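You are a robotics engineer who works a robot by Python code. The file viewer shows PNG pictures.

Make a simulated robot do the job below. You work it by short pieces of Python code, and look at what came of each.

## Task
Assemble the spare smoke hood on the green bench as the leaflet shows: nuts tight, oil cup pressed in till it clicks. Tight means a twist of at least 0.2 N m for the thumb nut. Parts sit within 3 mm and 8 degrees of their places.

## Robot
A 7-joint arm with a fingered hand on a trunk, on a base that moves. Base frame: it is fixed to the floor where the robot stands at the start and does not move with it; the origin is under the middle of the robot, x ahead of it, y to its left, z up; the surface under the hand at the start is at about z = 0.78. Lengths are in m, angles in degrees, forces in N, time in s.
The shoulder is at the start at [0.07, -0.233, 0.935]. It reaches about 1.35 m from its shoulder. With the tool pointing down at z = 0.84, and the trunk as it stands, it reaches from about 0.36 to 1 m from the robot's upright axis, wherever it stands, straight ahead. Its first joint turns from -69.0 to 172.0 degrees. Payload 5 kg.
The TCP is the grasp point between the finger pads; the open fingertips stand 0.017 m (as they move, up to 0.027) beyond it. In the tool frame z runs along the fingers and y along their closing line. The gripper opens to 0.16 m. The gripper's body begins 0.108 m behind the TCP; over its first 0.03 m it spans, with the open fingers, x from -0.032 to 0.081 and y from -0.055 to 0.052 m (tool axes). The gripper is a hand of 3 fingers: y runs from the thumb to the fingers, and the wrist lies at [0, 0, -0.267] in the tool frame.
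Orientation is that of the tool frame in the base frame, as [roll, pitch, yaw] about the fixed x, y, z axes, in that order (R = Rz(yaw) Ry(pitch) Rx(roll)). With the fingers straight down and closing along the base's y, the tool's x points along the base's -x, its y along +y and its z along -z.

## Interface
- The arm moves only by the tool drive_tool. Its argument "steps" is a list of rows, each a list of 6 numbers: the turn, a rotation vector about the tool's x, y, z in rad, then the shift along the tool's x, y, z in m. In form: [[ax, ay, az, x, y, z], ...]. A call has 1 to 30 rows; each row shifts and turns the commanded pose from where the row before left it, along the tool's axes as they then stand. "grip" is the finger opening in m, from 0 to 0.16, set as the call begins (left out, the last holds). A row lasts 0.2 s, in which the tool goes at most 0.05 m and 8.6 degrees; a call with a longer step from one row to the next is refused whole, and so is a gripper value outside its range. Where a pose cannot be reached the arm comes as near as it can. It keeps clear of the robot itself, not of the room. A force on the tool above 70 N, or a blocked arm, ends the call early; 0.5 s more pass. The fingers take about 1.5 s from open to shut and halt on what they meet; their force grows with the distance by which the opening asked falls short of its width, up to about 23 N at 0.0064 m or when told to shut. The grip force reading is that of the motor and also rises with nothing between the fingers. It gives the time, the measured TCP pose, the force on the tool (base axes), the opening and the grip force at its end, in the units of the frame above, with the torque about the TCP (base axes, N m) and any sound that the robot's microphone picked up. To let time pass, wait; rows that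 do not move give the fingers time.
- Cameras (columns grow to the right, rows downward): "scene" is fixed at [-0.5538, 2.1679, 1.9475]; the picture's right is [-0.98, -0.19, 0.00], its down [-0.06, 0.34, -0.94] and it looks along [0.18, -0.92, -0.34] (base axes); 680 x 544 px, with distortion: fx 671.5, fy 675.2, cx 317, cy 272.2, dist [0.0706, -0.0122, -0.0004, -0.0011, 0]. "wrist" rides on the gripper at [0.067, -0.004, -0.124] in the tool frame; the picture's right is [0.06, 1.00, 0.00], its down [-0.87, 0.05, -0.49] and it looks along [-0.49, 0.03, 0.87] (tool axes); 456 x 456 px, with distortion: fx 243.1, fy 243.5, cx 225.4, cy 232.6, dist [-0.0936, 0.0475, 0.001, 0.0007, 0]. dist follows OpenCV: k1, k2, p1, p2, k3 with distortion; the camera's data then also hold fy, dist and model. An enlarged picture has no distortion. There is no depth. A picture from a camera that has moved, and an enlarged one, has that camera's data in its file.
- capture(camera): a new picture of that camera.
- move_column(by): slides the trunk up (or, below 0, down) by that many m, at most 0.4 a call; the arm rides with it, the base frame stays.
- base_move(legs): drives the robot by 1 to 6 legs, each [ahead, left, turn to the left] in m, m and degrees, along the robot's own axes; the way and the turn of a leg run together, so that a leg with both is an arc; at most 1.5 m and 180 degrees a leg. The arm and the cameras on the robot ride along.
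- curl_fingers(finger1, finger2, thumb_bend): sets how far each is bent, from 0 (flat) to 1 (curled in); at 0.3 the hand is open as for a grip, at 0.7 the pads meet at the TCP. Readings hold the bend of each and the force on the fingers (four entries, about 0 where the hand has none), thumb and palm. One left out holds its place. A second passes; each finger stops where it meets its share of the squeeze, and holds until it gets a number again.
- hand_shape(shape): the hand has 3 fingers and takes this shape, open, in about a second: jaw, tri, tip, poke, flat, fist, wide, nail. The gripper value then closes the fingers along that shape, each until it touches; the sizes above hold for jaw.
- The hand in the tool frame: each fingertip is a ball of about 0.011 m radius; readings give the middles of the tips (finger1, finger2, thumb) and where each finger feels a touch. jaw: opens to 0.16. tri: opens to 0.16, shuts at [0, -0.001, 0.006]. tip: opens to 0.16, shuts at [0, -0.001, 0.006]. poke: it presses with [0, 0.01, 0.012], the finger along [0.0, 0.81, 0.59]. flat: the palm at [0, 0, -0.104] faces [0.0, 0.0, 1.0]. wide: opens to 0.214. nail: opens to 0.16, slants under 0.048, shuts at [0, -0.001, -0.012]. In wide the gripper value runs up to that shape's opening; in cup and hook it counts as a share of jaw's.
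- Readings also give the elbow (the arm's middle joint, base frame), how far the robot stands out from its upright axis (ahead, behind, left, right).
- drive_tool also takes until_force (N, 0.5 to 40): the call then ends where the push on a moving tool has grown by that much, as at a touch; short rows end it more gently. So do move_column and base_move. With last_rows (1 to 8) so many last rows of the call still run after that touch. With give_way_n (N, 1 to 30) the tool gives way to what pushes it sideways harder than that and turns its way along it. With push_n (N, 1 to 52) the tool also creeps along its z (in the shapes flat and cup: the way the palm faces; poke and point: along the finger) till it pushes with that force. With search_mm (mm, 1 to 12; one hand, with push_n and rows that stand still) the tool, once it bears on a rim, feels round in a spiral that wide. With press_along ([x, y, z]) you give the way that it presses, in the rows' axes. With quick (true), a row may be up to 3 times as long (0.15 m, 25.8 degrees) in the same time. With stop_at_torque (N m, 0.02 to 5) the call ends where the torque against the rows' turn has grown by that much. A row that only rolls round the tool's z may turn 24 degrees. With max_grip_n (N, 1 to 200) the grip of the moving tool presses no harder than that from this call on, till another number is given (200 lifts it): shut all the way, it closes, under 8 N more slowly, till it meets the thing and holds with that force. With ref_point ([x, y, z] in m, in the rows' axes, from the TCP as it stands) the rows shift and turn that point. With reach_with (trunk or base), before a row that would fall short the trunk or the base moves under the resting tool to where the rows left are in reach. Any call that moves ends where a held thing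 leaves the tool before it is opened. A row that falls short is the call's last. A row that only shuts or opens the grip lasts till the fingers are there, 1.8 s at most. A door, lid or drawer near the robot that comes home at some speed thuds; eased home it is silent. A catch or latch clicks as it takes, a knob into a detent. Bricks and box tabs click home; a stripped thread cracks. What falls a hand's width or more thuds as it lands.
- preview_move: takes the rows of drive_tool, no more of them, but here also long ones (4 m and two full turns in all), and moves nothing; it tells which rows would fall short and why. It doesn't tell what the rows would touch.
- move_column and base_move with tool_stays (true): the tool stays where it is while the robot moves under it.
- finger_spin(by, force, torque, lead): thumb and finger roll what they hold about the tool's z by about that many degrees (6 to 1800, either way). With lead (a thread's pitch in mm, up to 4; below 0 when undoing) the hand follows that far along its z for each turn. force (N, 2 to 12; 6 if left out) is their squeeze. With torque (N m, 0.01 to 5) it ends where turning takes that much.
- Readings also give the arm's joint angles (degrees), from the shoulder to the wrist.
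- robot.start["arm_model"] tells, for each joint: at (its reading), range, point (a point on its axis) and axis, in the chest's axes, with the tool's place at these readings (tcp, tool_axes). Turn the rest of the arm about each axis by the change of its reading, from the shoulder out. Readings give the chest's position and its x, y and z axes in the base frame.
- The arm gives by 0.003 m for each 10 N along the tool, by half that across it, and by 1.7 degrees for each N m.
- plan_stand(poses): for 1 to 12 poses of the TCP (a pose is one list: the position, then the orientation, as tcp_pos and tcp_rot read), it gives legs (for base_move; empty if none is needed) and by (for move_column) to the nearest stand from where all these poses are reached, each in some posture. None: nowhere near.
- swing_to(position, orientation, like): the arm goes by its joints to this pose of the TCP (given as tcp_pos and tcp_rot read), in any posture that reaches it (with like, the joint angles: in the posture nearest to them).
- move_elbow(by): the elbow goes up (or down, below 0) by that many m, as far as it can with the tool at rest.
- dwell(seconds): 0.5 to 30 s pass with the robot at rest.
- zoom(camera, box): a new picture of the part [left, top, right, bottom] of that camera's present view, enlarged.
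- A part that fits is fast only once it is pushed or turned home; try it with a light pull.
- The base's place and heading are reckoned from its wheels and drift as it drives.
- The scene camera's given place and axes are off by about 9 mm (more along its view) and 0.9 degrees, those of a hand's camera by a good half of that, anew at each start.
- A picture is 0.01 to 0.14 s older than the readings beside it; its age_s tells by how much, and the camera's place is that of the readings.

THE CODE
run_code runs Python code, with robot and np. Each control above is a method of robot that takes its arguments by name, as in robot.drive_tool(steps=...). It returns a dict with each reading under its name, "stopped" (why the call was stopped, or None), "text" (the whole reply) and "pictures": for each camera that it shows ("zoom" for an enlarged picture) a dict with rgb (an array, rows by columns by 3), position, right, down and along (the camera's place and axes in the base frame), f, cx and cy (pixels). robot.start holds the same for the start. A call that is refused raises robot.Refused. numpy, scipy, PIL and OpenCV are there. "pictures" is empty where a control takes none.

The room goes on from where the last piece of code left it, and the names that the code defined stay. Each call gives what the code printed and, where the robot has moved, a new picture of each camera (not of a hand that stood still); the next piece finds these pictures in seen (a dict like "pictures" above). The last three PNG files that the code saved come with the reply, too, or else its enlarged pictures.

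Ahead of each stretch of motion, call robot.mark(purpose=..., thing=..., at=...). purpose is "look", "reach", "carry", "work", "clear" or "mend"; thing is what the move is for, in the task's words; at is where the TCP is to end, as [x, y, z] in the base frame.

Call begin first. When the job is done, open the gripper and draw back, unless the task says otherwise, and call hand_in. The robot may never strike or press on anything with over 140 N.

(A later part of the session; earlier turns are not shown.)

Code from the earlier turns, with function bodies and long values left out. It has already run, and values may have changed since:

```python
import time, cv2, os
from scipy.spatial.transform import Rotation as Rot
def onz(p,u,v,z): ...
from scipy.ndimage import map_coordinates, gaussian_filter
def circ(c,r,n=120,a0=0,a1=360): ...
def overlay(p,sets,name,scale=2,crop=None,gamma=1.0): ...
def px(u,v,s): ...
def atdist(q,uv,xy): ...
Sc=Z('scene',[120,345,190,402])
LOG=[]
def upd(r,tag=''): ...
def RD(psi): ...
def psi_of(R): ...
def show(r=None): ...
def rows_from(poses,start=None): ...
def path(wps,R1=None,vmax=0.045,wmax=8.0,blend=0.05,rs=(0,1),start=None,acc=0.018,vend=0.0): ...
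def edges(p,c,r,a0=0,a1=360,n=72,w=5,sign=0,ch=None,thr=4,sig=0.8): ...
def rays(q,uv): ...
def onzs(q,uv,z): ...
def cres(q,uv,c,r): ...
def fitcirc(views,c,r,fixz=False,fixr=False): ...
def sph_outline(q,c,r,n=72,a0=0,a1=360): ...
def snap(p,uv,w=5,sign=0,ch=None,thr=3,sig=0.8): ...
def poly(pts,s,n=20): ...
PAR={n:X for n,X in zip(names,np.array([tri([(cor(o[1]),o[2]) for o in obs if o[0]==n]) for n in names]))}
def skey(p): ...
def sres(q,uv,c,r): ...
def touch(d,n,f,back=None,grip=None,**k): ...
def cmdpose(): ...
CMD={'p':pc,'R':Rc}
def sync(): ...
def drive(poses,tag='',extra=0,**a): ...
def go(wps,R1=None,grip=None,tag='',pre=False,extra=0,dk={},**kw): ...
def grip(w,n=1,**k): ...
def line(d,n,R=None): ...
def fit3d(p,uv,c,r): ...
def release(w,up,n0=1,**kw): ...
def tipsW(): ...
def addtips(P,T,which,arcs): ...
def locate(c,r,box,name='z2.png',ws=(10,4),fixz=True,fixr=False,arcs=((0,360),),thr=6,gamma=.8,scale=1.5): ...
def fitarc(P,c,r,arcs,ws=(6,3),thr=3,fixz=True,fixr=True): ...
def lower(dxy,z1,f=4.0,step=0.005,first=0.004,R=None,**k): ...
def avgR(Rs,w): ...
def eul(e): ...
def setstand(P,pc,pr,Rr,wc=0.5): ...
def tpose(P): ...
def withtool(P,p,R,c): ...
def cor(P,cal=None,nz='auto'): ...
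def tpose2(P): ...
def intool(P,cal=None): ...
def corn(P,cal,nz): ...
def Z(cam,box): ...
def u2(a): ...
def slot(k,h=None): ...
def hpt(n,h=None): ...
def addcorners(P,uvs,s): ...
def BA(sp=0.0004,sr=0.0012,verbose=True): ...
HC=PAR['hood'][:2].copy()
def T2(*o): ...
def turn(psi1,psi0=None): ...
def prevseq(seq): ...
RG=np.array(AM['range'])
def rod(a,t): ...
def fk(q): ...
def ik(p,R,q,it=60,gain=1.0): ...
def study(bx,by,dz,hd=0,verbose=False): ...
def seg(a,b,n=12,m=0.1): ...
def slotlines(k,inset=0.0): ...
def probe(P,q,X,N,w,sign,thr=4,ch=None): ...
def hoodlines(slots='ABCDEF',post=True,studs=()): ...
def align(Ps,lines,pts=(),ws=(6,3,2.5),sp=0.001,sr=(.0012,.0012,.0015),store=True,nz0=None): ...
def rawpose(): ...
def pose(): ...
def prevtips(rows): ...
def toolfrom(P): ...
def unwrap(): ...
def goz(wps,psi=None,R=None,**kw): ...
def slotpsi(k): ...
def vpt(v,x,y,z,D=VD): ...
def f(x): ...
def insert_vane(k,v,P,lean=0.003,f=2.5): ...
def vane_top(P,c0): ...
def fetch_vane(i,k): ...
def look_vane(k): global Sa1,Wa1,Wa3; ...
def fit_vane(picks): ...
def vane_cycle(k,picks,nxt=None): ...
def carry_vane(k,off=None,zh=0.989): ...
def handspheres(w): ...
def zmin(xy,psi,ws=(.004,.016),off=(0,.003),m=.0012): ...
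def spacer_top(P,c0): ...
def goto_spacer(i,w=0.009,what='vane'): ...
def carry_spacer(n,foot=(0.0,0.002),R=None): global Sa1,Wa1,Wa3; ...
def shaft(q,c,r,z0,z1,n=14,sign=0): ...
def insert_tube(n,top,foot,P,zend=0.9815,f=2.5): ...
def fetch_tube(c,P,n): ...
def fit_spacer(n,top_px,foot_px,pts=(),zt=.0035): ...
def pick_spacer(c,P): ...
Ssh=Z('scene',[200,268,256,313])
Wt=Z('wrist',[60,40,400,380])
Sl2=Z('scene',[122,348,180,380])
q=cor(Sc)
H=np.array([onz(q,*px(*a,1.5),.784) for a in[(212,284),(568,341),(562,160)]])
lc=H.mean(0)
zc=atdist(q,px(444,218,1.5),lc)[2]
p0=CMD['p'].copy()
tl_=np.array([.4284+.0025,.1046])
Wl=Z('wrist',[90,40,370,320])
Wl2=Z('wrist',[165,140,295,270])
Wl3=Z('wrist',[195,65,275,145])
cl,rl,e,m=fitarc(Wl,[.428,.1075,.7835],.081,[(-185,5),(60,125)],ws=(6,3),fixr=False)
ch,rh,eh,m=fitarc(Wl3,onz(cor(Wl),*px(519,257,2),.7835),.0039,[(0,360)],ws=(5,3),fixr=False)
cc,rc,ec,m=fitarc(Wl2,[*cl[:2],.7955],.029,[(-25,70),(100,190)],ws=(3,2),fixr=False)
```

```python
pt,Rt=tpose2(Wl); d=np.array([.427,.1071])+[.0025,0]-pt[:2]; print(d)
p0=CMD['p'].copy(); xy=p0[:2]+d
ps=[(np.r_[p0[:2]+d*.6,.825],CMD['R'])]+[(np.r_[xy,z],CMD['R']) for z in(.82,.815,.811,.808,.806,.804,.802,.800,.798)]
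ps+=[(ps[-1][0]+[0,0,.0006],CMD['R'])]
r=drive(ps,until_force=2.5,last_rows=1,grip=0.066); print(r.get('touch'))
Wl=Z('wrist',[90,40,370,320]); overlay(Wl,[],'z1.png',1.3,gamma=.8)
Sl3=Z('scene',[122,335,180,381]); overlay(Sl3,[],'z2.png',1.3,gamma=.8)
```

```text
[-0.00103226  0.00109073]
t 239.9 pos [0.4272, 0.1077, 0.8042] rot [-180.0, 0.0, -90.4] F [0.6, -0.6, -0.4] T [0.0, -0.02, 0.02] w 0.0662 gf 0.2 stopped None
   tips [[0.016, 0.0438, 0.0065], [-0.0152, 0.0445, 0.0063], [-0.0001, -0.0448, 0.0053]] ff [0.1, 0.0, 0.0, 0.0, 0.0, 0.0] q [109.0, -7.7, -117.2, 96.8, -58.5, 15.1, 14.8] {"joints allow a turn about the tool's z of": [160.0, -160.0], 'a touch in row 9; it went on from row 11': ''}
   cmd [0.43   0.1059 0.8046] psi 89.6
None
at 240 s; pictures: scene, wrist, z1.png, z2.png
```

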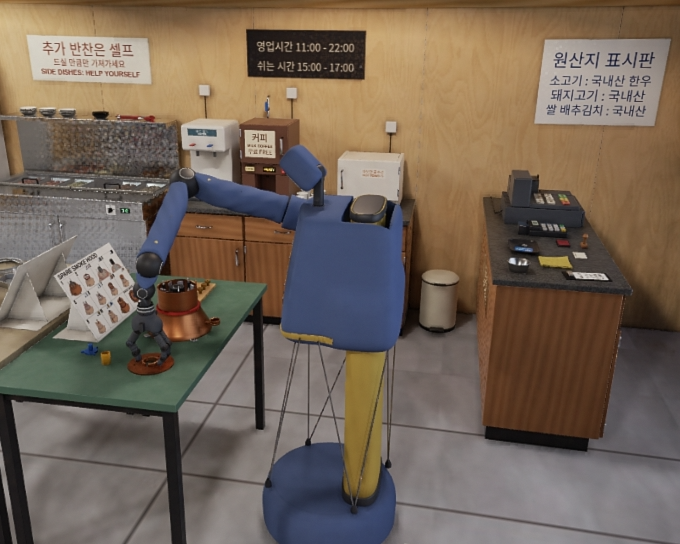

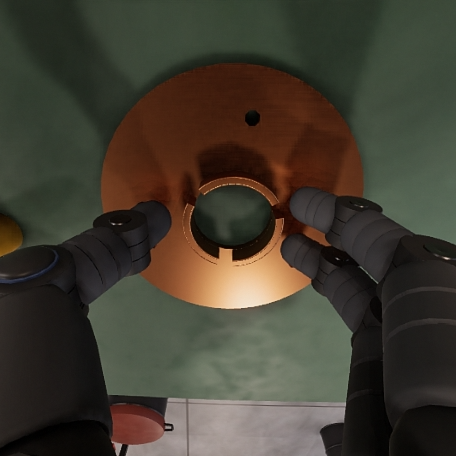

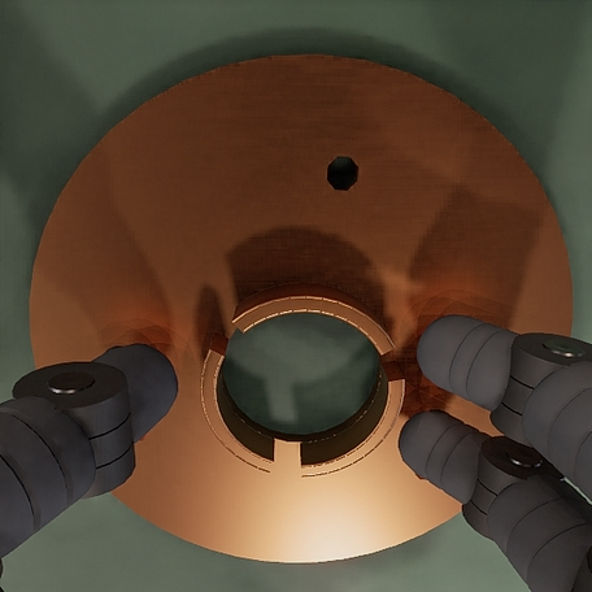

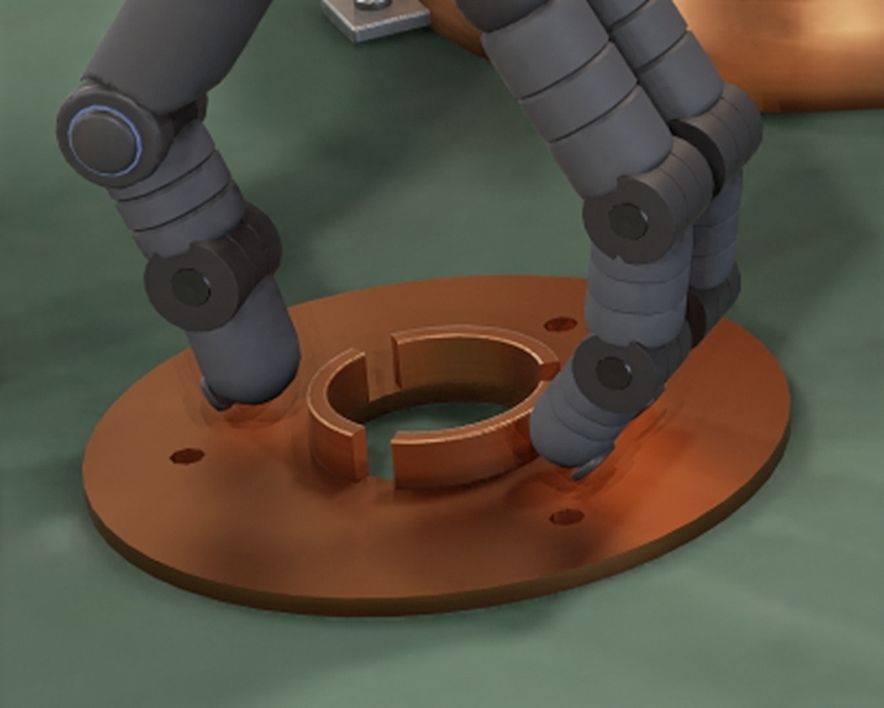

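```python
r=drive(line([0,0,-.0005],1),extra=1,grip=0.0,max_grip_n=16)
for i in range(3):
    if r['finger_force']<14: r=drive([],extra=2)
robot.mark(purpose='carry',thing='lid',at=[0.44,-0.207,0.989])
r=goz([CMD['p']+[0,0,.02]],acc=0.005,vend=.005)
Wl=Z('wrist',[90,40,370,320]); pt,Rt=tpose2(Wl)
def lidpose(P,c0):
    pt,Rt=tpose2(P); a=np.degrees(np.arctan2(Rt[1,0],Rt[0,0]))
    c,_,e,m=fitarc(P,c0,.082,[(a-85,a+85),(a+150,a+205)],ws=(7,3),fixz=False); c,tl,m=fit3d(P,e,c,.082)
    print('   lid',c.round(4),'tilt',tl.round(2),'res',round(m,2),'in tool',(Rt.T@(c-pt)).round(4)); return c,tl,e
c,tl,e=lidpose(Wl,pt+Rt@[0,.002,.0187]); overlay(cor(Wl),[e],'z1.png',1.3,gamma=.8)
```

```text
t 241.3 pos [0.4273, 0.1078, 0.8039] rot [179.9, 0.0, -90.5] F [0.5, 0.2, 0.5] T [-0.02, 0.04, -0.05] w 0.0504 gf 16.0 stopped None
   tips [[0.0149, 0.0358, 0.0055], [-0.0147, 0.037, 0.0051], [-0.0006, -0.0352, 0.0034]] ff [6.6, 7.1, 0.0, 0.0, 13.8, 0.0] q [109.0, -7.7, -117.2, 96.8, -58.5, 15.1, 14.8] {'touch': [[0.0152, 0.0268, 0.0059], [-0.0121, 0.0301, 0.0064], [-0.001, -0.027, 0.0063]], "joints allow a turn about the tool's z of": [160.0, -160.0]}
   cmd [0.43   0.1059 0.8041] psi 89.6
t 242.4 pos [0.427, 0.1055, 0.8249] rot [-180.0, 0.0, -90.4] F [-0.1, -0.2, -2.7] T [0.0, -0.01, 0.02] w 0.0501 gf 15.6 stopped None
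   tips [[0.0149, 0.0358, 0.0055], [-0.0147, 0.037, 0.0051], [-0.0001, -0.0357, 0.0035]] ff [6.6, 6.8, 0.1, 0.0, 13.2, 0.0] q [110.2, -7.2, -116.0, 97.3, -59.3, 16.1, 14.9] {'touch': [[0.0158, 0.0269, 0.0064], [-0.0125, 0.0296, 0.0057], [-0.0018, -0.0267, 0.0076]], "joints allow a turn about the tool's z of": [160.0, -160.0]}
   cmd [0.43   0.1059 0.8241] psi 89.6
   lid [0.4271 0.1068 0.8051] tilt [0.18 0.13] res 0.04 in tool [-0.0012  0.0024  0.019 ]
at 242 s; pictures: scene, wrist, z1.png
```

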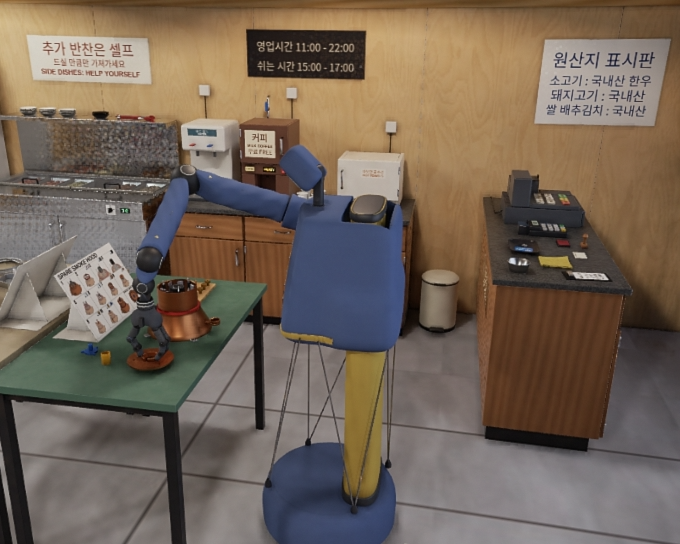

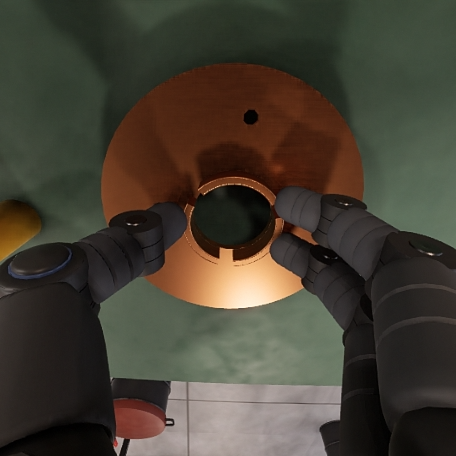

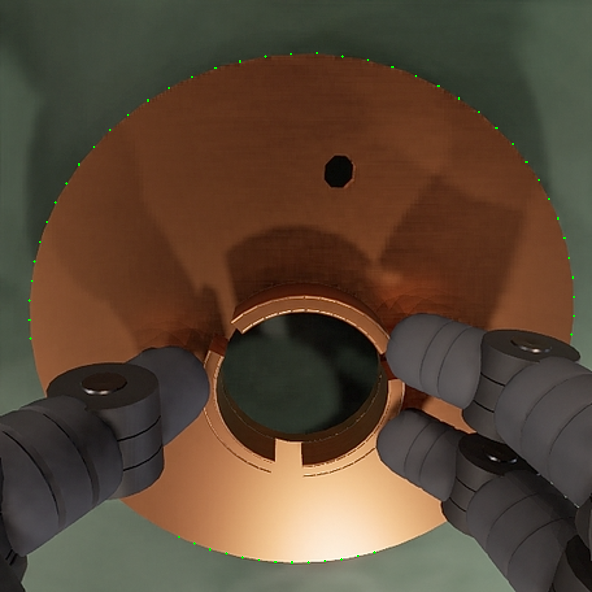

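```python
def lidhole(c):
    P=Z('wrist',[215,80,290,155]); pt,Rt=tpose2(P); g=gaussian_filter(P['rgb'].astype(float)[...,0],2); q=cor(P)
    h0=onz(q,*HOLE0,c[2]); ch,rh,eh,m=fitarc(P,h0,.00385,[(0,360)],ws=(7,4),fixr=True); return ch,P,eh
HOLE0=((251-215)*456/75,(117-80)*456/75)
ch,Ph,eh=lidhole(c); ah=np.degrees(np.arctan2(ch[1]-c[1],ch[0]-c[0])); print(ch,np.linalg.norm(ch-c),ah)
a240=np.degrees(PAR['hood'][2])+240-360; psi=CMD['psi']+(a240-ah); off=Rt.T@(c-pt); tgt=np.r_[HC,0]-RD(psi)@off*[1,1,0]; print(psi,tgt)
p0=CMD['p'].copy()
r=goz([[p0[0],p0[1],1.04],[tgt[0],tgt[1],1.04],[tgt[0],tgt[1],1.0165]],psi,blend=[.09,.02],acc=0.012,vmax=.042,rs=(.1,.9))
Wl=Z('wrist',[90,40,370,320]); Wl2=Z('wrist',[180,165,290,275]); pt,Rt=tpose2(Wl); Sl3=Z('scene',[153,262,203,312])
c,tl,e=lidpose(Wl,pt+Rt@off); ch,Ph,eh=lidhole(c)
overlay(cor(Ph),[eh,hpt('s240')],'z1.png',1.5,gamma=.7); overlay(cor(Wl2),[circ(hpt('post')[:3],.015)],'z2.png',1.5,gamma=.6); overlay(cor(Sl3),[circ(c,.082),np.array([hpt(n)[:3] for n in('s0','s120','s240')])],'z3.png',1.3,gamma=.8)
```

```text
[0.42142789 0.04881524 0.80511766] 0.05824250579955452 -95.5460586351981
63.96920119309537 [ 0.44035655 -0.2111462   0.        ]
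t 245.8 pos [0.4406, -0.1843, 1.0408] rot [180.0, 0.2, -115.8] F [0.5, -0.6, 0.0] T [-0.05, -0.03, 0.0] w 0.0191 gf 0.0 stopped stopped in row 15: the held thing left the tool; the commanded pose is now the measured one
   tips [[0.0144, 0.0216, 0.0063], [-0.0145, 0.0212, 0.0059], [-0.0008, -0.0208, 0.0051]] ff [0.0, 0.0, 0.0, 0.1, 0.1, 0.0] q [125.7, 25.1, -110.6, 117.1, -71.0, 26.1, 26.6] {"joints allow a turn about the tool's z of": [140.0, -200.0], 'heard': 'thud', 'stopped in row 15': 'the held thing left the tool; the commanded pose is now the measured one'}
   cmd [ 0.4424 -0.1866  1.0406] psi 64.1
   lid [ 0.4401 -0.1834  1.0198] tilt [-0.01 -0.02] res 0.24 in tool [-0.0015  0.003   0.0209]
at 247 s; pictures: scene, wrist, z1.png, z2.png, z3.png
```

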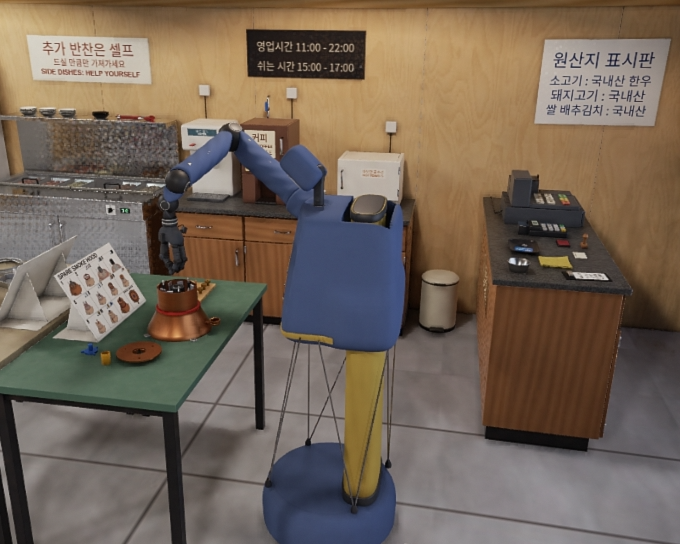

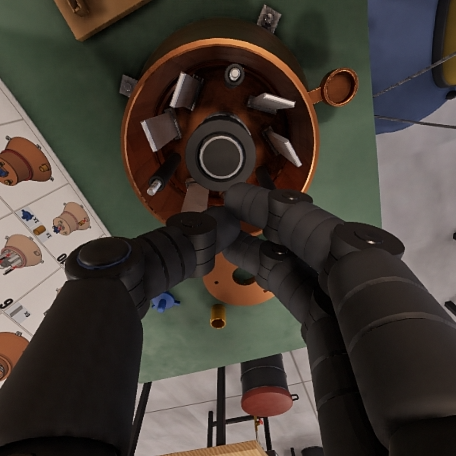

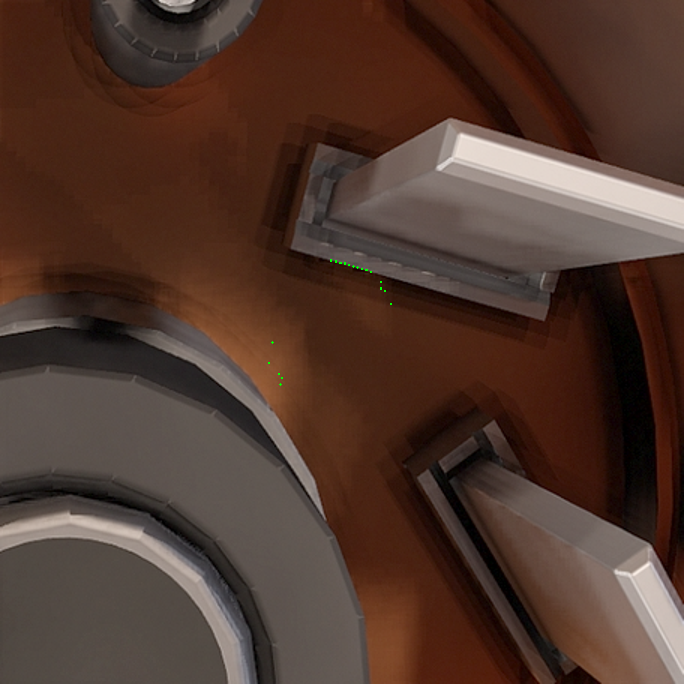

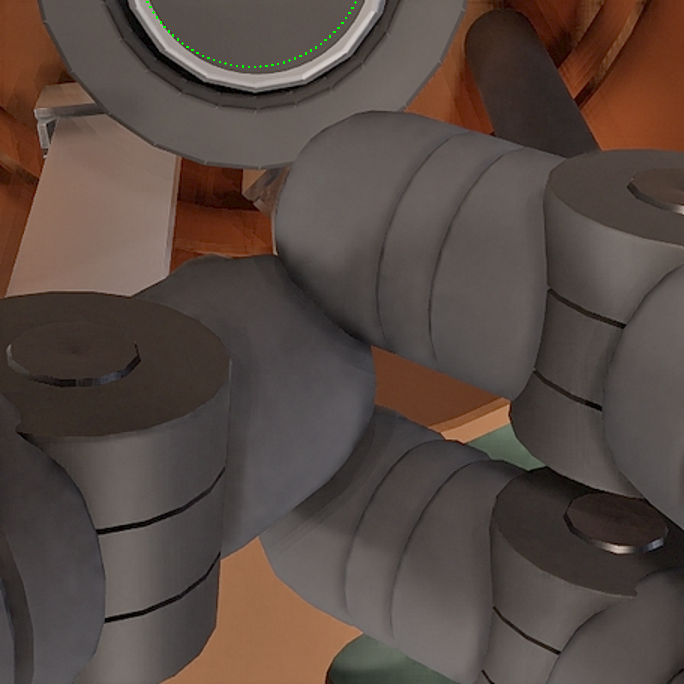

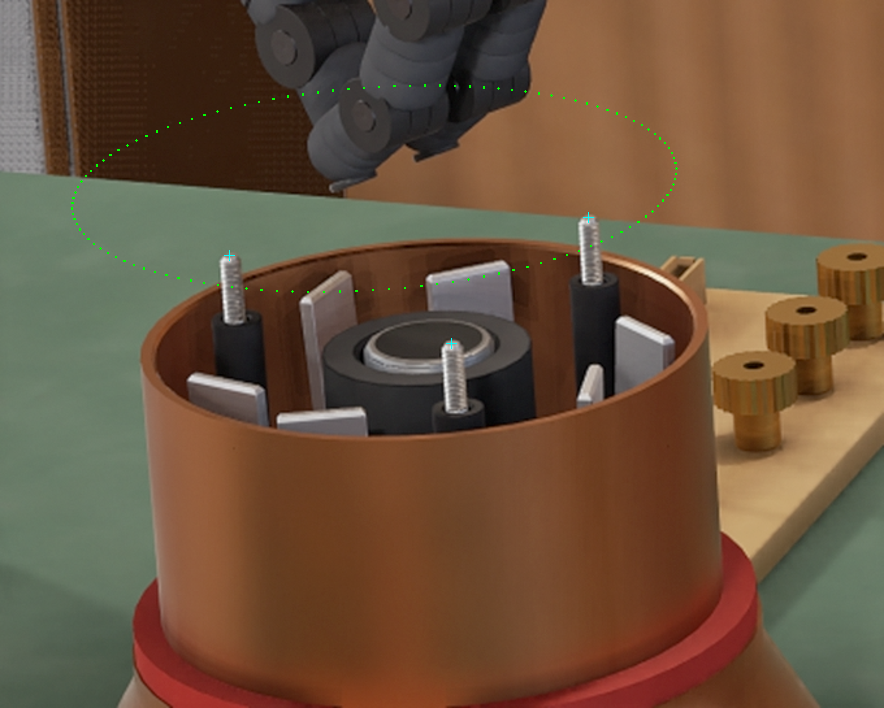

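```python
Sd1=Z('scene',[95,325,175,385]); overlay(Sd1,[],'z1.png',1.6,gamma=.8)
Wd1=Z('wrist',[140,230,300,350]); overlay(Wd1,[],'z2.png',2,gamma=.8)
print(LOG[-1][1]['text'] if 'text' in LOG[-1][1] else '')
```

```text
time_s: 245.8
tcp_pos: [0.4406, -0.1843, 1.0408]
tcp_rot: [180.0, 0.2, -115.8]
wrist_force: [0.5, -0.6, 0.0]
wrist_torque: [-0.05, -0.03, 0.0]
grip_width: 0.0191
finger_force: 0.0
shape: wide
bend: [0.65, 0.65, 0.66]
finger forces: [0.0, 0.0, 0.0, 0.1, 0.1, 0.0]
fingertips: [[0.0144, 0.0216, 0.0063], [-0.0145, 0.0212, 0.0059], [-0.0008, -0.0208, 0.0051]]
joint angles: [125.7, 25.1, -110.6, 117.1, -71.0, 26.1, 26.6]
elbow: [0.3035, -0.5896, 1.5009]
joints allow a turn about the tool's z of: [140.0, -200.0]
trunk travel left (down, up): [-0.596, 0.344]
robot x, y, heading: [-0.2014, -0.148, 0.0]
stands out: [0.716, 0.28, 0.28, 0.529]
chest position: [-0.1963, -0.1509, 1.2049]
chest axes: [[1.0, 0.0022, -0.0045], [-0.0022, 1.0, 0.0014], [0.0045, -0.0014, 1.0]]
heard: thud
stopped in row 15: the held thing left the tool; the commanded pose is now the measured one
at 247 s; pictures: z1.png, z2.png
```

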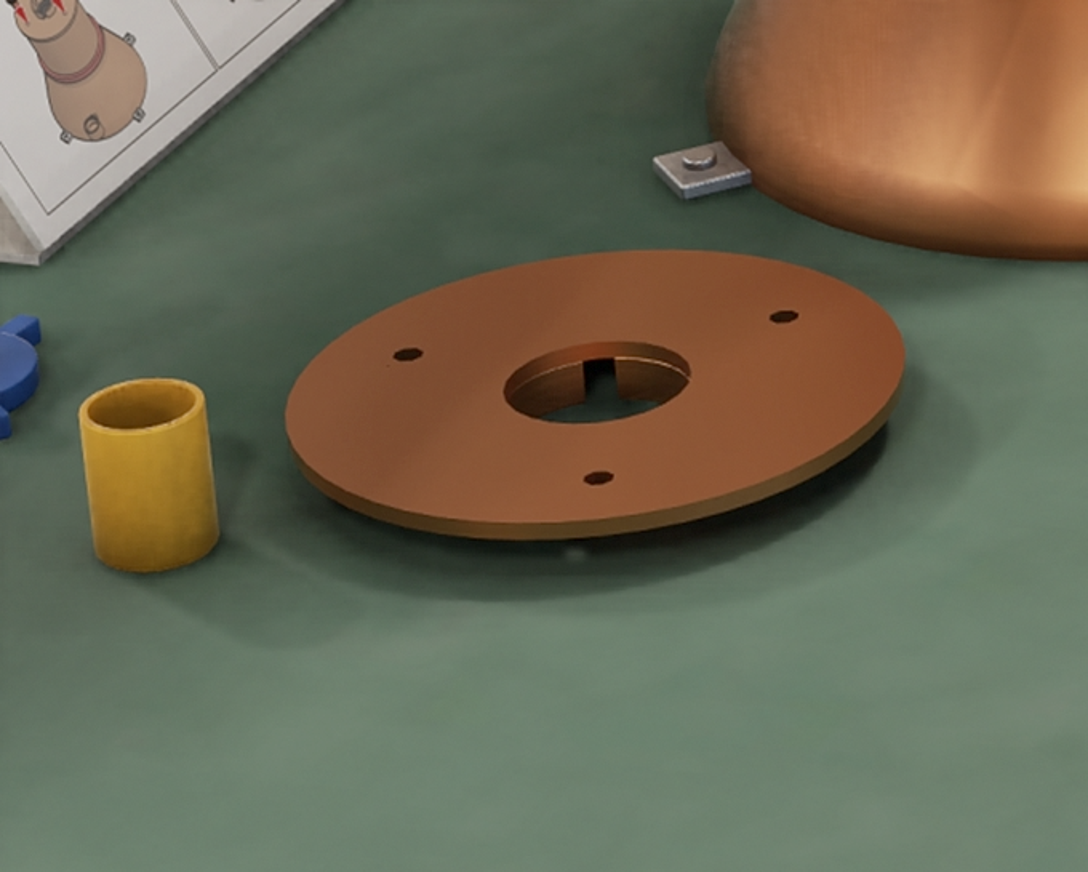

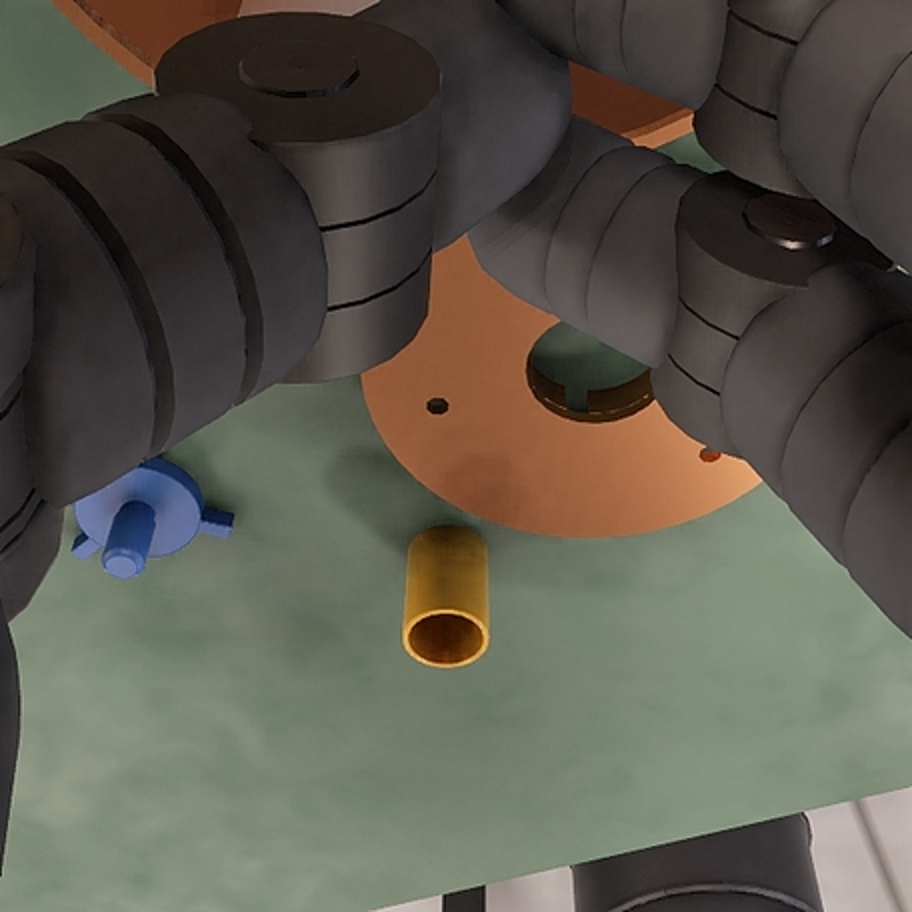

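```python
q=cor(Sd1); H=np.array([onz(q,*px(*a,1.6),.7975) for a in[(408,354),(598,478),(784,316)]]); lc=H.mean(0); print(lc,np.linalg.norm(H-lc,axis=1))
print(T2((Sd1,408,354,1.6),(Wd1,437,406,2)),T2((Sd1,598,478,1.6),(Wd1,709,455,2)))
print('cup',T2((Sd1,142,404,1.6),(Wd1,446,638,2)),'cap',onz(cor(Wd1),*px(122,563,2),.8139))
print('edge',[onz(cor(Sc),*px(*a,1.5),.780).round(4) for a in[(845,810),(1015,582)]],[onz(cor(Ssh),*px(*a,1.4),.780).round(4) for a in[(780,755),(945,592)]])
print('edge wrist',[onz(cor(Wl),0,0,.78).round(3)],[onz(cor(Wt),*px(*a,1.6),.780).round(4) for a in[(512,725),(600,548)]])
def RP(phi,gam,thumb_under=True):
    f=u2(np.radians(phi)); g=np.radians(gam); up=np.array([0,0,1.]); z=f*np.cos(g)-up*np.sin(g); y=(f*np.sin(g)+up*np.cos(g))*(1 if thumb_under else -1)
    return np.stack([np.cross(y,z),y,z],1)
def prevposes(seq):
    rows=[]; p,R=CMD['p'],CMD['R']
    for p2,R2 in seq:
        rv=Rot.from_matrix(R2@R.T).as_rotvec(); n=max(1,int(np.ceil(np.degrees(np.linalg.norm(rv))/35)))
        P=[(p+(np.array(p2)-p)*(i+1)/n,Rot.from_rotvec(rv*(i+1)/n).as_matrix()@R) for i in range(n)]; rows+=rows_from(P,(p,R)); p,R=P[-1]
    return robot.preview_move(steps=rows)['text'].split('\nfingertips')[0][:150]
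xe=.235
for yL in(.08,.16,.22):
  for phi,gam in((15,35),(30,35),(45,35),(30,45)):
    L=np.array([xe+.04,yL,.795]); f=u2(np.radians(phi)); R=RP(phi,gam); M=L-f*.063
    print(yL,phi,gam,prevposes([([.505,.03,.95],RD(30)),([.505,.03,.8],RD(30)),(L+[0,0,.01],RD(0)),(L+[0,0,.1],RD(0)),(M-R[:,2]*.07,R),(M,R),(L+f*.07+[0,0,.15],RP(phi,90))]))
```

```text
[0.49892538 0.04618694 0.7975    ] [0.05818106 0.05846468 0.05827013]
[0.55550392 0.04301629 0.79891587] [0.47398211 0.10164091 0.79879389]
cup [0.58811327 0.12846957 0.82285669] cap [0.68526343 0.05602329 0.8139    ]
edge [array([0.2342, 0.3321, 0.78  ]), array([0.2327, 0.2256, 0.78  ])] [array([ 0.2183, -0.4133,  0.78  ]), array([ 0.2054, -0.5249,  0.78  ])]
edge wrist [array([ 0.553, -0.373,  0.78 ])] [array([0.2353, 0.2861, 0.78  ]), array([0.2236, 0.0135, 0.78  ])]
0.08 15 35 would fall short: row 6, 7, 8, 9, 10 (row 6: joint 5, 7 at its end (1 is at the shoulder); short by 0.031 m and 21.0 degrees; another posture of the a
0.08 30 35 would fall short: row 6, 7, 8, 9, 10 (row 6: joint 5, 7 at its end (1 is at the shoulder); short by 0.018 m and 11.0 degrees; another posture of the a
0.08 45 35 would fall short: row 6, 7, 8, 9 (row 6: joint 4 at its end (1 is at the shoulder); short by 0.051 m and 27.0 degrees; another posture of the arm reac
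0.08 30 45 would fall short: row 6, 7, 8, 9, 10 (row 6: joint 5, 7 at its end (1 is at the shoulder); short by 0.014 m and 8.0 degrees; another posture of the ar
0.16 15 35 would fall short: row 6, 7, 8, 9, 10 (row 6: joint 5, 7 at its end (1 is at the shoulder); short by 0.029 m and 19.0 degrees; another posture of the a
0.16 30 35 would fall short: row 6, 7, 8, 9, 10 (row 6: joint 5, 7 at its end (1 is at the shoulder); short by 0.016 m and 10.0 degrees; another posture of the a
0.16 45 35 would fall short: row 6, 7, 8 (row 6: joint 5, 7 at its end (1 is at the shoulder); short by 0.038 m and 20.0 degrees; another posture of the arm reac
0.16 30 45 would fall short: row 6, 7, 8, 9, 10 (row 6: joint 5, 7 at its end (1 is at the shoulder); short by 0.011 m and 7.0 degrees; another posture of the ar
0.22 15 35 would fall short: row 6, 7, 8, 9, 10 (row 6: joint 5, 7 at its end (1 is at the shoulder); short by 0.026 m and 17.0 degrees; another posture of the a
0.22 30 35 would fall short: row 6, 7, 8, 9, 10 (row 6: joint 5, 7 at its end (1 is at the shoulder); short by 0.013 m and 8.0 degrees; another posture of the ar
0.22 45 35 would fall short: row 6, 7, 8 (row 6: joint 5, 7 at its end (1 is at the shoulder); short by 0.035 m and 18.0 degrees; another posture of the arm reac
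0.22 30 45 would fall short: row 6, 7, 8, 9, 10 (row 6: joint 5, 7 at its end (1 is at the shoulder); short by 0.009 m and 5.0 degrees; another posture of the ar
at 247 s; pictures: scene, wrist
```

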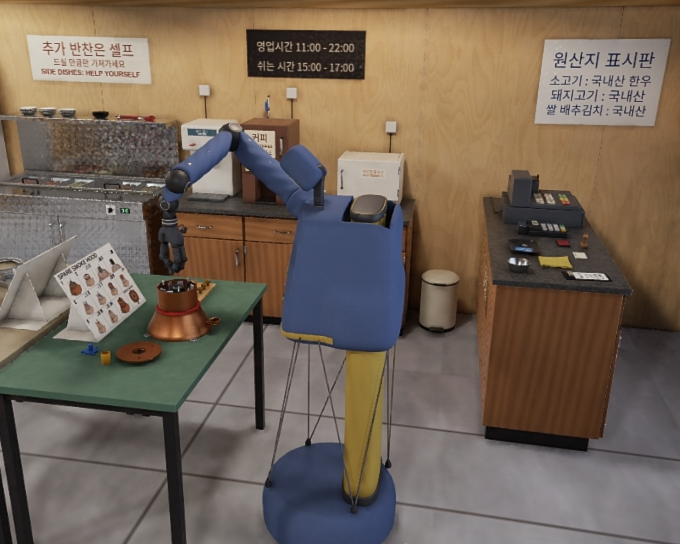

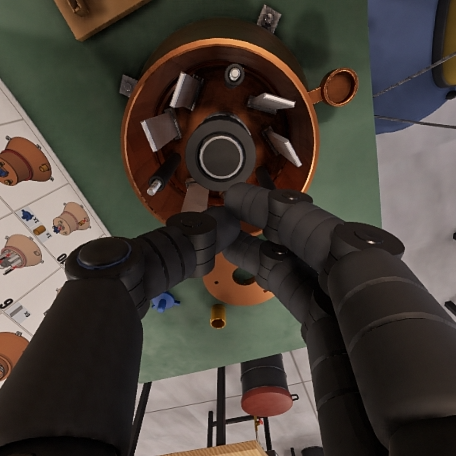

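```python
def prevposes(seq,n_=110):
    rows=[]; p,R=CMD['p'],CMD['R']
    for p2,R2 in seq:
        rv=Rot.from_matrix(R2@R.T).as_rotvec(); n=max(1,int(np.ceil(np.degrees(np.linalg.norm(rv))/35)))
        P=[(p+(np.array(p2)-p)*(i+1)/n,Rot.from_rotvec(rv*(i+1)/n).as_matrix()@R) for i in range(n)]; rows+=rows_from(P,(p,R)); p,R=P[-1]
    return str(len(rows))+' '+robot.preview_move(steps=rows)['text'].split('\nfingertips')[0][:n_+40]
xe=.228
for yL in(.10,.18):
  for phi,gam in((0,40),(15,35),(30,35),(30,45),(15,50)):
    L=np.array([xe+.04,yL,.795]); f=u2(np.radians(phi)); R=RP(phi,gam,False); M=L-f*.063
    print(yL,phi,gam,prevposes([([.5,.045,.95],RD(90)),([.5,.045,.8],RD(90)),(L+[0,0,.01],RD(90)),(L+[0,0,.1],RD(90)),(M-R[:,2]*.07,R),(M,R),(L+f*.07+[0,0,.15],RP(phi,90,False))]))
for A in(0,45,90,120,150,-60,-90,-120):
    cF=np.array([.40,.17,.79]); f=u2(np.radians(A)); 
    print('lay',A,prevposes([([.35,.17,.96],RD(100)),(cF-f*.08+[0,0,.16],RD((100+A+90)/2)),(cF-f*.08+[0,0,.16],RD(A+90)),(cF+f*.03+[0,0,.11],RP(A+180,60)),(cF+f*.065+[0,0,.025],RP(A+180,50))]))
```

```text
0.1 0 40 9 would fall short: row 6, 7, 8 (row 6: joint 2, 5 at its end (1 is at the shoulder); short by 0.059 m and 23.0 degrees; another posture of the arm reac
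0.1 15 35 9 would fall short: row 6, 7, 8 (row 6: joint 2, 5 at its end (1 is at the shoulder); short by 0.058 m and 24.0 degrees; another posture of the arm reac
0.1 30 35 9 would fall short: row 6, 7, 8 (row 6: joint 2, 5 at its end (1 is at the shoulder); short by 0.046 m and 22.0 degrees; another posture of the arm reac
0.1 30 45 9 would fall short: row 6, 7 (row 6: the arm would meet the robot's body; short by 0.029 m and 13.0 degrees; another posture of the arm reaches the last
0.1 15 50 9 would fall short: row 6, 7 (row 6: joint 2, 5 at its end (1 is at the shoulder); short by 0.028 m and 10.0 degrees; another posture of the arm reaches
0.18 0 40 9 would fall short: row 5, 6, 7, 8 (row 5: joint 2, 5 at its end (1 is at the shoulder); short by 0.01 m and 4.0 degrees; another posture of the arm rea
0.18 15 35 9 would fall short: row 6, 7, 8 (row 6: joint 2, 5 at its end (1 is at the shoulder); short by 0.07 m and 29.0 degrees; another posture of the arm reach
0.18 30 35 9 would fall short: row 6, 7, 8 (row 6: joint 2, 5 at its end (1 is at the shoulder); short by 0.052 m and 24.0 degrees; another posture of the arm reac
0.18 30 45 9 would fall short: row 6, 7 (row 6: joint 2, 5 at its end (1 is at the shoulder); short by 0.03 m and 13.0 degrees; another posture of the arm reaches 
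0.18 15 50 9 would fall short: row 6, 7, 8 (row 6: joint 2, 5 at its end (1 is at the shoulder); short by 0.042 m and 15.0 degrees; another posture of the arm reac
lay 0 6 every row is in reach
lay 45 6 would fall short: row 5, 6 (row 5: joint 2, 5 at its end (1 is at the shoulder); short by 0.032 m and 8.0 degrees; no clear posture reaches the last p
lay 90 8 would fall short: row 7, 8 (row 7: the arm would meet the robot's body; short by 0.054 m and 14.0 degrees; no clear posture reaches the last pose from
lay 120 8 would fall short: row 7, 8 (row 7: joint 2, 5 at its end (1 is at the shoulder); short by 0.037 m and 10.0 degrees; no clear posture reaches the last 
lay 150 9 would fall short: row 8, 9 (row 8: the arm would meet the robot's body; short by 0.046 m and 12.0 degrees; the last pose is in reach with the trunk mo
lay -60 7 every row is in reach
lay -90 8 every row is in reach
lay -120 8 every row is in reach
at 247 s; pictures: scene, wrist
```

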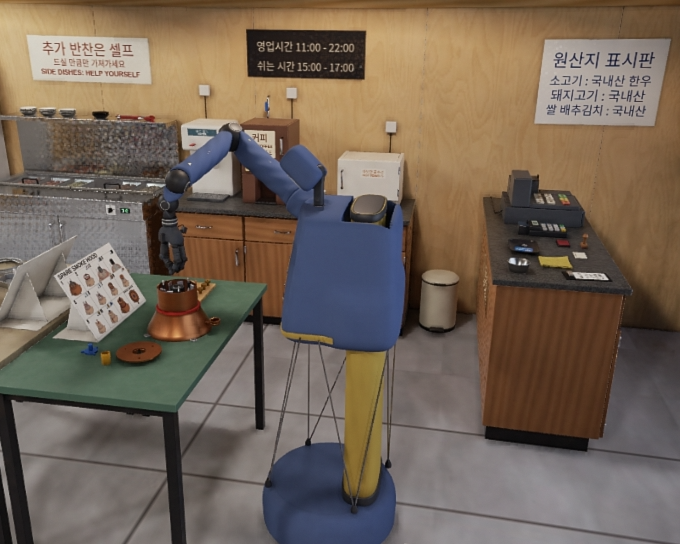

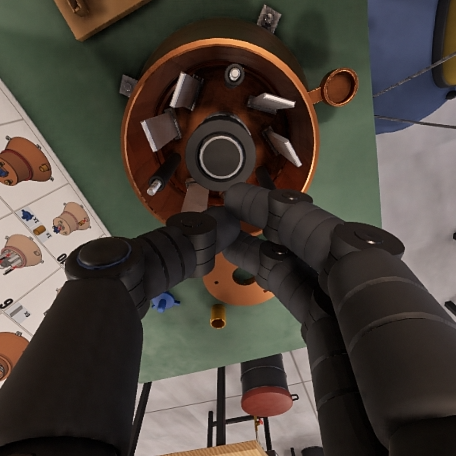

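```python
def seqmargin(seq,bx,by,dz,verbose=False):
    q=np.array([126,25,-115,115,-66,24,20.]); worst=(99,'')
    for n,P,R in seq:
        q,e=ik(np.array(P)-[bx+.006,by,1.204+dz],R,q,it=30); m=np.minimum(q-RG[:,0],RG[:,1]-q)
        if verbose: print('  ',n,q.round(0),round(e,4),'elbow',(fk(q)[3][3]+[bx,by,1.204+dz]).round(2))
        if e>2e-3: m[0]=-50
        if m.min()<worst[0]: worst=(round(float(m.min())),n,int(m.argmin())+1)
    return worst
def flipseq(yL,phi,gam,A,tu=False,cF=(.40,.17)):
    L=np.array([xe+.04,yL,.795]); f=u2(np.radians(phi)); R=RP(phi,gam,tu); M=L-f*.063; g=u2(np.radians(A)); cF=np.r_[cF,.79]; ps=phi-90 if tu else phi+90
    return [('pick',[.5,.045,.8],RD(ps/2+30)),('edge',L,RD(ps)),('mid',M+[0,0,.08],RP(phi,65,tu)),('scoop',M,R),('mid2',M+f*.03+[0,0,.09],RP(phi,65,tu)),('vert',L+f*.08+[0,0,.15],RD(ps)),('vert2',cF-g*.08+[0,0,.16],RD(A-90 if tu else A+90)),
    ('lay1',cF+g*.03+[0,0,.11],RP(A+180,60,not tu)),('lay2',cF+g*.065+[0,0,.025],RP(A+180,50,not tu)),('collar',cF+[0,0,.015],RD(60)),('hood',[.44,-.21,1.04],RD(60))]
res=[]
for bx in(-.2,-.3,-.38):
  for by in(.1,.25,.4):
    for dz in(0,-.15):
      for phi in(0,25):
        res.append((seqmargin(flipseq(.15,phi,38,0),bx,by,dz),bx,by,dz,phi))
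res.sort(key=lambda a:-a[0][0]); print(*res[:10],sep='\n')
seqmargin(flipseq(.15,res[0][4],38,0),*res[0][1:4],True)
```

```text
((-5, 'scoop', 4), -0.3, 0.1, -0.15, 0)
((-6, 'mid', 4), -0.3, 0.4, 0, 25)
((-7, 'mid', 4), -0.3, 0.25, 0, 25)
((-12, 'scoop', 4), -0.3, 0.1, -0.15, 25)
((-14, 'scoop', 2), -0.3, 0.1, 0, 0)
((-15, 'lay2', 3), -0.38, 0.1, -0.15, 0)
((-15, 'lay2', 3), -0.38, 0.1, -0.15, 25)
((-17, 'scoop', 2), -0.2, 0.1, -0.15, 0)
((-17, 'lay2', 3), -0.3, 0.4, -0.15, 25)
((-17, 'lay2', 3), -0.38, 0.1, 0, 0)
   pick [ 120.   19. -124.   97.  -63.   26.    0.] 0.0 elbow [ 0.25 -0.28  1.31]
   edge [ 124.   14. -116.  123.  -58.   19.   17.] 0.0 elbow [ 0.23 -0.24  1.35]
   mid [ 139.    7. -110.  141.  -60.    3.   41.] 0.0 elbow [ 0.14 -0.16  1.47]
   scoop [ 137.  -27. -120.  149.  -79.  -26.   85.] 0.0 elbow [0.11 0.16 1.4 ]
   mid2 [ 139.    9. -112.  138.  -61.    3.   36.] 0.0 elbow [ 0.14 -0.18  1.47]
   vert [ 136.   14. -118.  111.  -59.   36.    6.] 0.0 elbow [ 0.16 -0.23  1.44]
   vert2 [ 137.   13. -116.  113.  -58.   37.   10.] 0.0 elbow [ 0.16 -0.22  1.45]
   lay1 [ 126.   -2. -136.   78.  -64.   74.  -21.] 0.0 elbow [ 0.23 -0.08  1.37]
   lay2 [ 118.  -11. -151.   67.  -52.   89.  -22.] 0.0 elbow [ 0.26 -0.01  1.29]
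   collar [ 121.   11. -119.  105.  -60.   24.   33.] 0.0 elbow [ 0.25 -0.21  1.33]
   hood [ 146.   35. -136.  100.  -75.   41.   -8.] 0.0 elbow [ 0.05 -0.43  1.43]
at 247 s; pictures: none, as the robot has not moved
```

```python
t0=time.time(); res=[]
for bx in(-.32,-.4,-.48):
  for by in(-.05,.15,.35):
    for dz in(0,-.2):
      if seqmargin([('pick',[.5,.045,.8],RD(60))],bx,by,dz)[0]<3: continue
      for yL in(.05,.2):
        for phi in(-30,0,30):
          s=flipseq(yL,phi,40,0); res.append((seqmargin([s[1],s[3],s[5]],bx,by,dz),bx,by,dz,yL,phi))
res.sort(key=lambda a:-a[0][0]); print(*res[:14],sep='\n'); print(time.time()-t0)
```

```text
((16, 'scoop', 4), -0.48, -0.05, 0, 0.05, 30)
((16, 'scoop', 4), -0.48, -0.05, -0.2, 0.05, 0)
((14, 'scoop', 4), -0.48, 0.15, 0, 0.2, 30)
((14, 'vert', 5), -0.48, 0.35, 0, 0.05, 30)
((13, 'vert', 2), -0.4, -0.05, 0, 0.2, 30)
((12, 'scoop', 5), -0.48, 0.15, -0.2, 0.05, -30)
((12, 'scoop', 4), -0.48, 0.15, -0.2, 0.2, 0)
((12, 'scoop', 4), -0.48, 0.35, 0, 0.2, 30)
((11, 'vert', 2), -0.4, -0.05, -0.2, 0.2, 30)
((11, 'scoop', 3), -0.48, 0.15, 0, 0.05, 0)
((11, 'scoop', 4), -0.48, 0.15, 0, 0.05, 30)
((11, 'scoop', 3), -0.48, 0.35, -0.2, 0.2, -30)
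((10, 'scoop', 4), -0.48, -0.05, -0.2, 0.05, 30)
((10, 'scoop', 5), -0.48, 0.15, 0, 0.2, 0)
2.028730869293213
at 247 s; pictures: none, as the robot has not moved
```

```python
res=[]
for bx in(-.38,-.43,-.48):
  for by in(-.15,-.07,0,.08):
    for dz in(0,-.12):
      nut=seqmargin([('n1',[.474,-.555,.82],RD(60)),('n3',[.474,-.655,.82],RD(60)),('n3h',[.474,-.655,1.0],RD(60))],bx,by,dz)
      for yL in(.08,.16):
        for phi in(20,32):
          res.append((seqmargin(flipseq(yL,phi,40,-120,cF=(.35,.15)),bx,by,dz),nut,bx,by,dz,yL,phi))
res.sort(key=lambda a:-a[0][0]); print(*res[:16],sep='\n')
b=res[0]; seqmargin(flipseq(b[5],b[6],40,-120,cF=(.35,.15)),*b[2:5],True)
Sfl=Z('scene',[380,380,680,544]); overlay(Sfl,[],'z1.png',1.2)
qS=cor(seen['scene']); print([onz(qS,*a,0.0).round(2) for a in[(485,440),(590,450)]],[onz(qS,*a,0.8).round(2) for a in[(405,533),(520,543)]])
```

```text
((14, 'vert2', 5), (5, 'n3h', 5), -0.43, 0, 0, 0.16, 20)
((14, 'vert2', 5), (5, 'n3h', 5), -0.43, 0, 0, 0.16, 32)
((13, 'vert2', 5), (2, 'n3h', 5), -0.48, 0, 0, 0.08, 20)
((13, 'vert2', 5), (2, 'n3h', 5), -0.48, 0, 0, 0.16, 20)
((13, 'hood', 5), (-21, 'n3h', 3), -0.48, 0.08, 0, 0.08, 32)
((13, 'hood', 5), (-21, 'n3h', 3), -0.48, 0.08, 0, 0.16, 20)
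((13, 'hood', 5), (-21, 'n3h', 3), -0.48, 0.08, 0, 0.16, 32)
((12, 'vert2', 2), (6, 'n3h', 5), -0.38, -0.07, 0, 0.16, 32)
((12, 'vert2', 5), (2, 'n3h', 5), -0.48, 0, 0, 0.08, 32)
((12, 'vert2', 5), (2, 'n3h', 5), -0.48, 0, 0, 0.16, 32)
((12, 'scoop', 4), (-21, 'n3h', 3), -0.48, 0.08, 0, 0.08, 20)
((11, 'scoop', 4), (5, 'n3h', 5), -0.43, 0, 0, 0.08, 20)
((11, 'scoop', 4), (-3, 'n3h', 5), -0.43, 0, -0.12, 0.16, 20)
((11, 'scoop', 4), (1, 'n3h', 5), -0.43, 0.08, 0, 0.16, 20)
((10, 'scoop', 5), (6, 'n3h', 5), -0.38, -0.07, 0, 0.08, 20)
((10, 'scoop', 4), (6, 'n3h', 5), -0.38, -0.07, 0, 0.08, 32)
   pick [ 103.    3. -126.   66.  -62.   26.  -19.] 0.0 elbow [ 0.19 -0.23  1.31]
   edge [ 107.    1. -120.   97.  -59.   14.  -15.] 0.0 elbow [ 0.18 -0.21  1.35]
   mid [ 116.    6. -117.  123.  -58.  -15.    3.] 0.0 elbow [ 0.15 -0.26  1.43]
   scoop [ 105.   -2. -127.  127.  -67.  -57.   21.] 0.0 elbow [ 0.18 -0.18  1.33]
   mid2 [ 115.    7. -116.  119.  -59.  -14.   -1.] 0.0 elbow [ 0.15 -0.27  1.43]
   vert [ 117.   -2. -119.   85.  -62.   30.  -23.] 0.0 elbow [ 0.14 -0.18  1.45]
   vert2 [ 113.   -6. -116.   72.  -70.   30.  109.] 0.0 elbow [ 0.15 -0.14  1.41]
   lay1 [ 105.   24. -110.  110.  -46.   -4.  115.] 0.0 elbow [ 0.15 -0.43  1.33]
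   lay2 [  94.   33. -111.  115.  -33.  -16.  103.] 0.0 elbow [ 0.13 -0.51  1.23]
   collar [ 109.   -1. -125.   86.  -56.   21.   27.] 0.0 elbow [ 0.17 -0.2   1.37]
   hood [ 126.   25. -131.   86.  -68.   34.   -4.] 0.0 elbow [ 0.07 -0.44  1.5 ]
[array([-0.88, -0.84, -0.  ]), array([-1.38, -0.86,  0.  ])] [array([-0.54,  0.83,  0.8 ]), array([-0.8 ,  0.81,  0.8 ])]
at 247 s; pictures: z1.png
```

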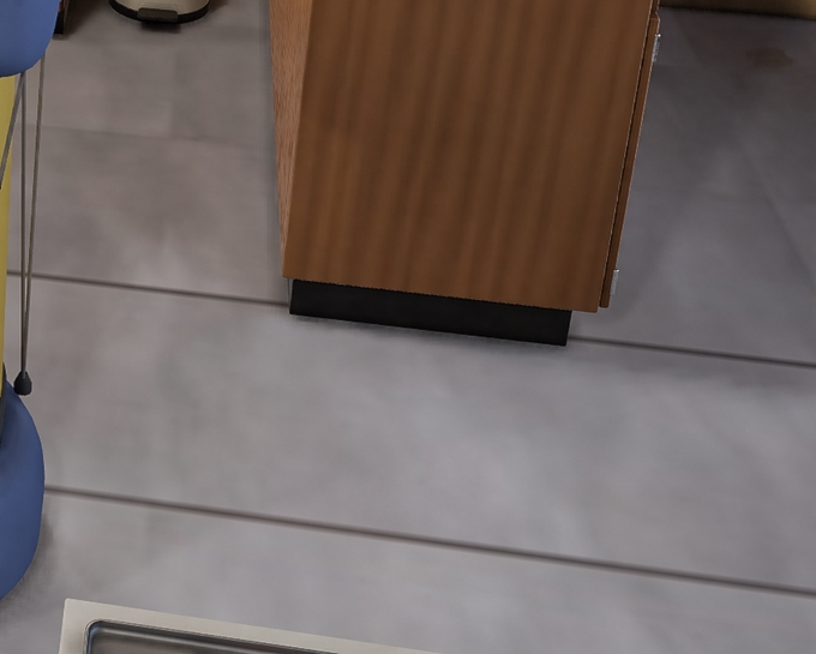

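```python
robot.mark(purpose='mend',thing='lid',at=[0.442,-0.187,1.04])
r=upd(robot.base_move(legs=[[-0.21,0.115,0]],tool_stays=True)); show(); print(r['robot x, y, heading'])
print(sync(),psi_of(CMD['R'])); unwrap()
Wh=Z('wrist',[115,30,325,240]); Wh2=Z('wrist',[140,230,300,350])
overlay(cor(Wh),[np.array([hpt(n)[:3] for n in('s0','s120','s240','post')])],'z1.png',2,gamma=.7)
overlay(cor(Wh2),[np.array([[.58811,.12847,.82286],[.6863,.0561,.8139],[.5555,.043,.7989],[.474,.1016,.7988]])],'z2.png',2,gamma=.8)
```

```text
t 252.2 pos [0.438, -0.186, 1.0404] rot [180.0, 0.3, -115.8] F [0.0, 0.0, 0.0] T [0.0, -0.02, 0.05] w 0.0 gf 16.0 stopped None
   tips [[0.0154, 0.0061, 0.0051], [-0.0147, 0.0062, 0.0055], [0.0, -0.0043, 0.0028]] ff [0.1, 0.1, 0.0, 0.0, 0.1, 0.1] q [123.3, 24.2, -122.4, 88.5, -73.1, 30.2, -3.7] {}
[-0.4168, -0.0334, 0.3]
[ 0.43926627 -0.18636611  1.04045845] 64.04648236805428
at 254 s; pictures: scene, wrist, z1.png, z2.png
```

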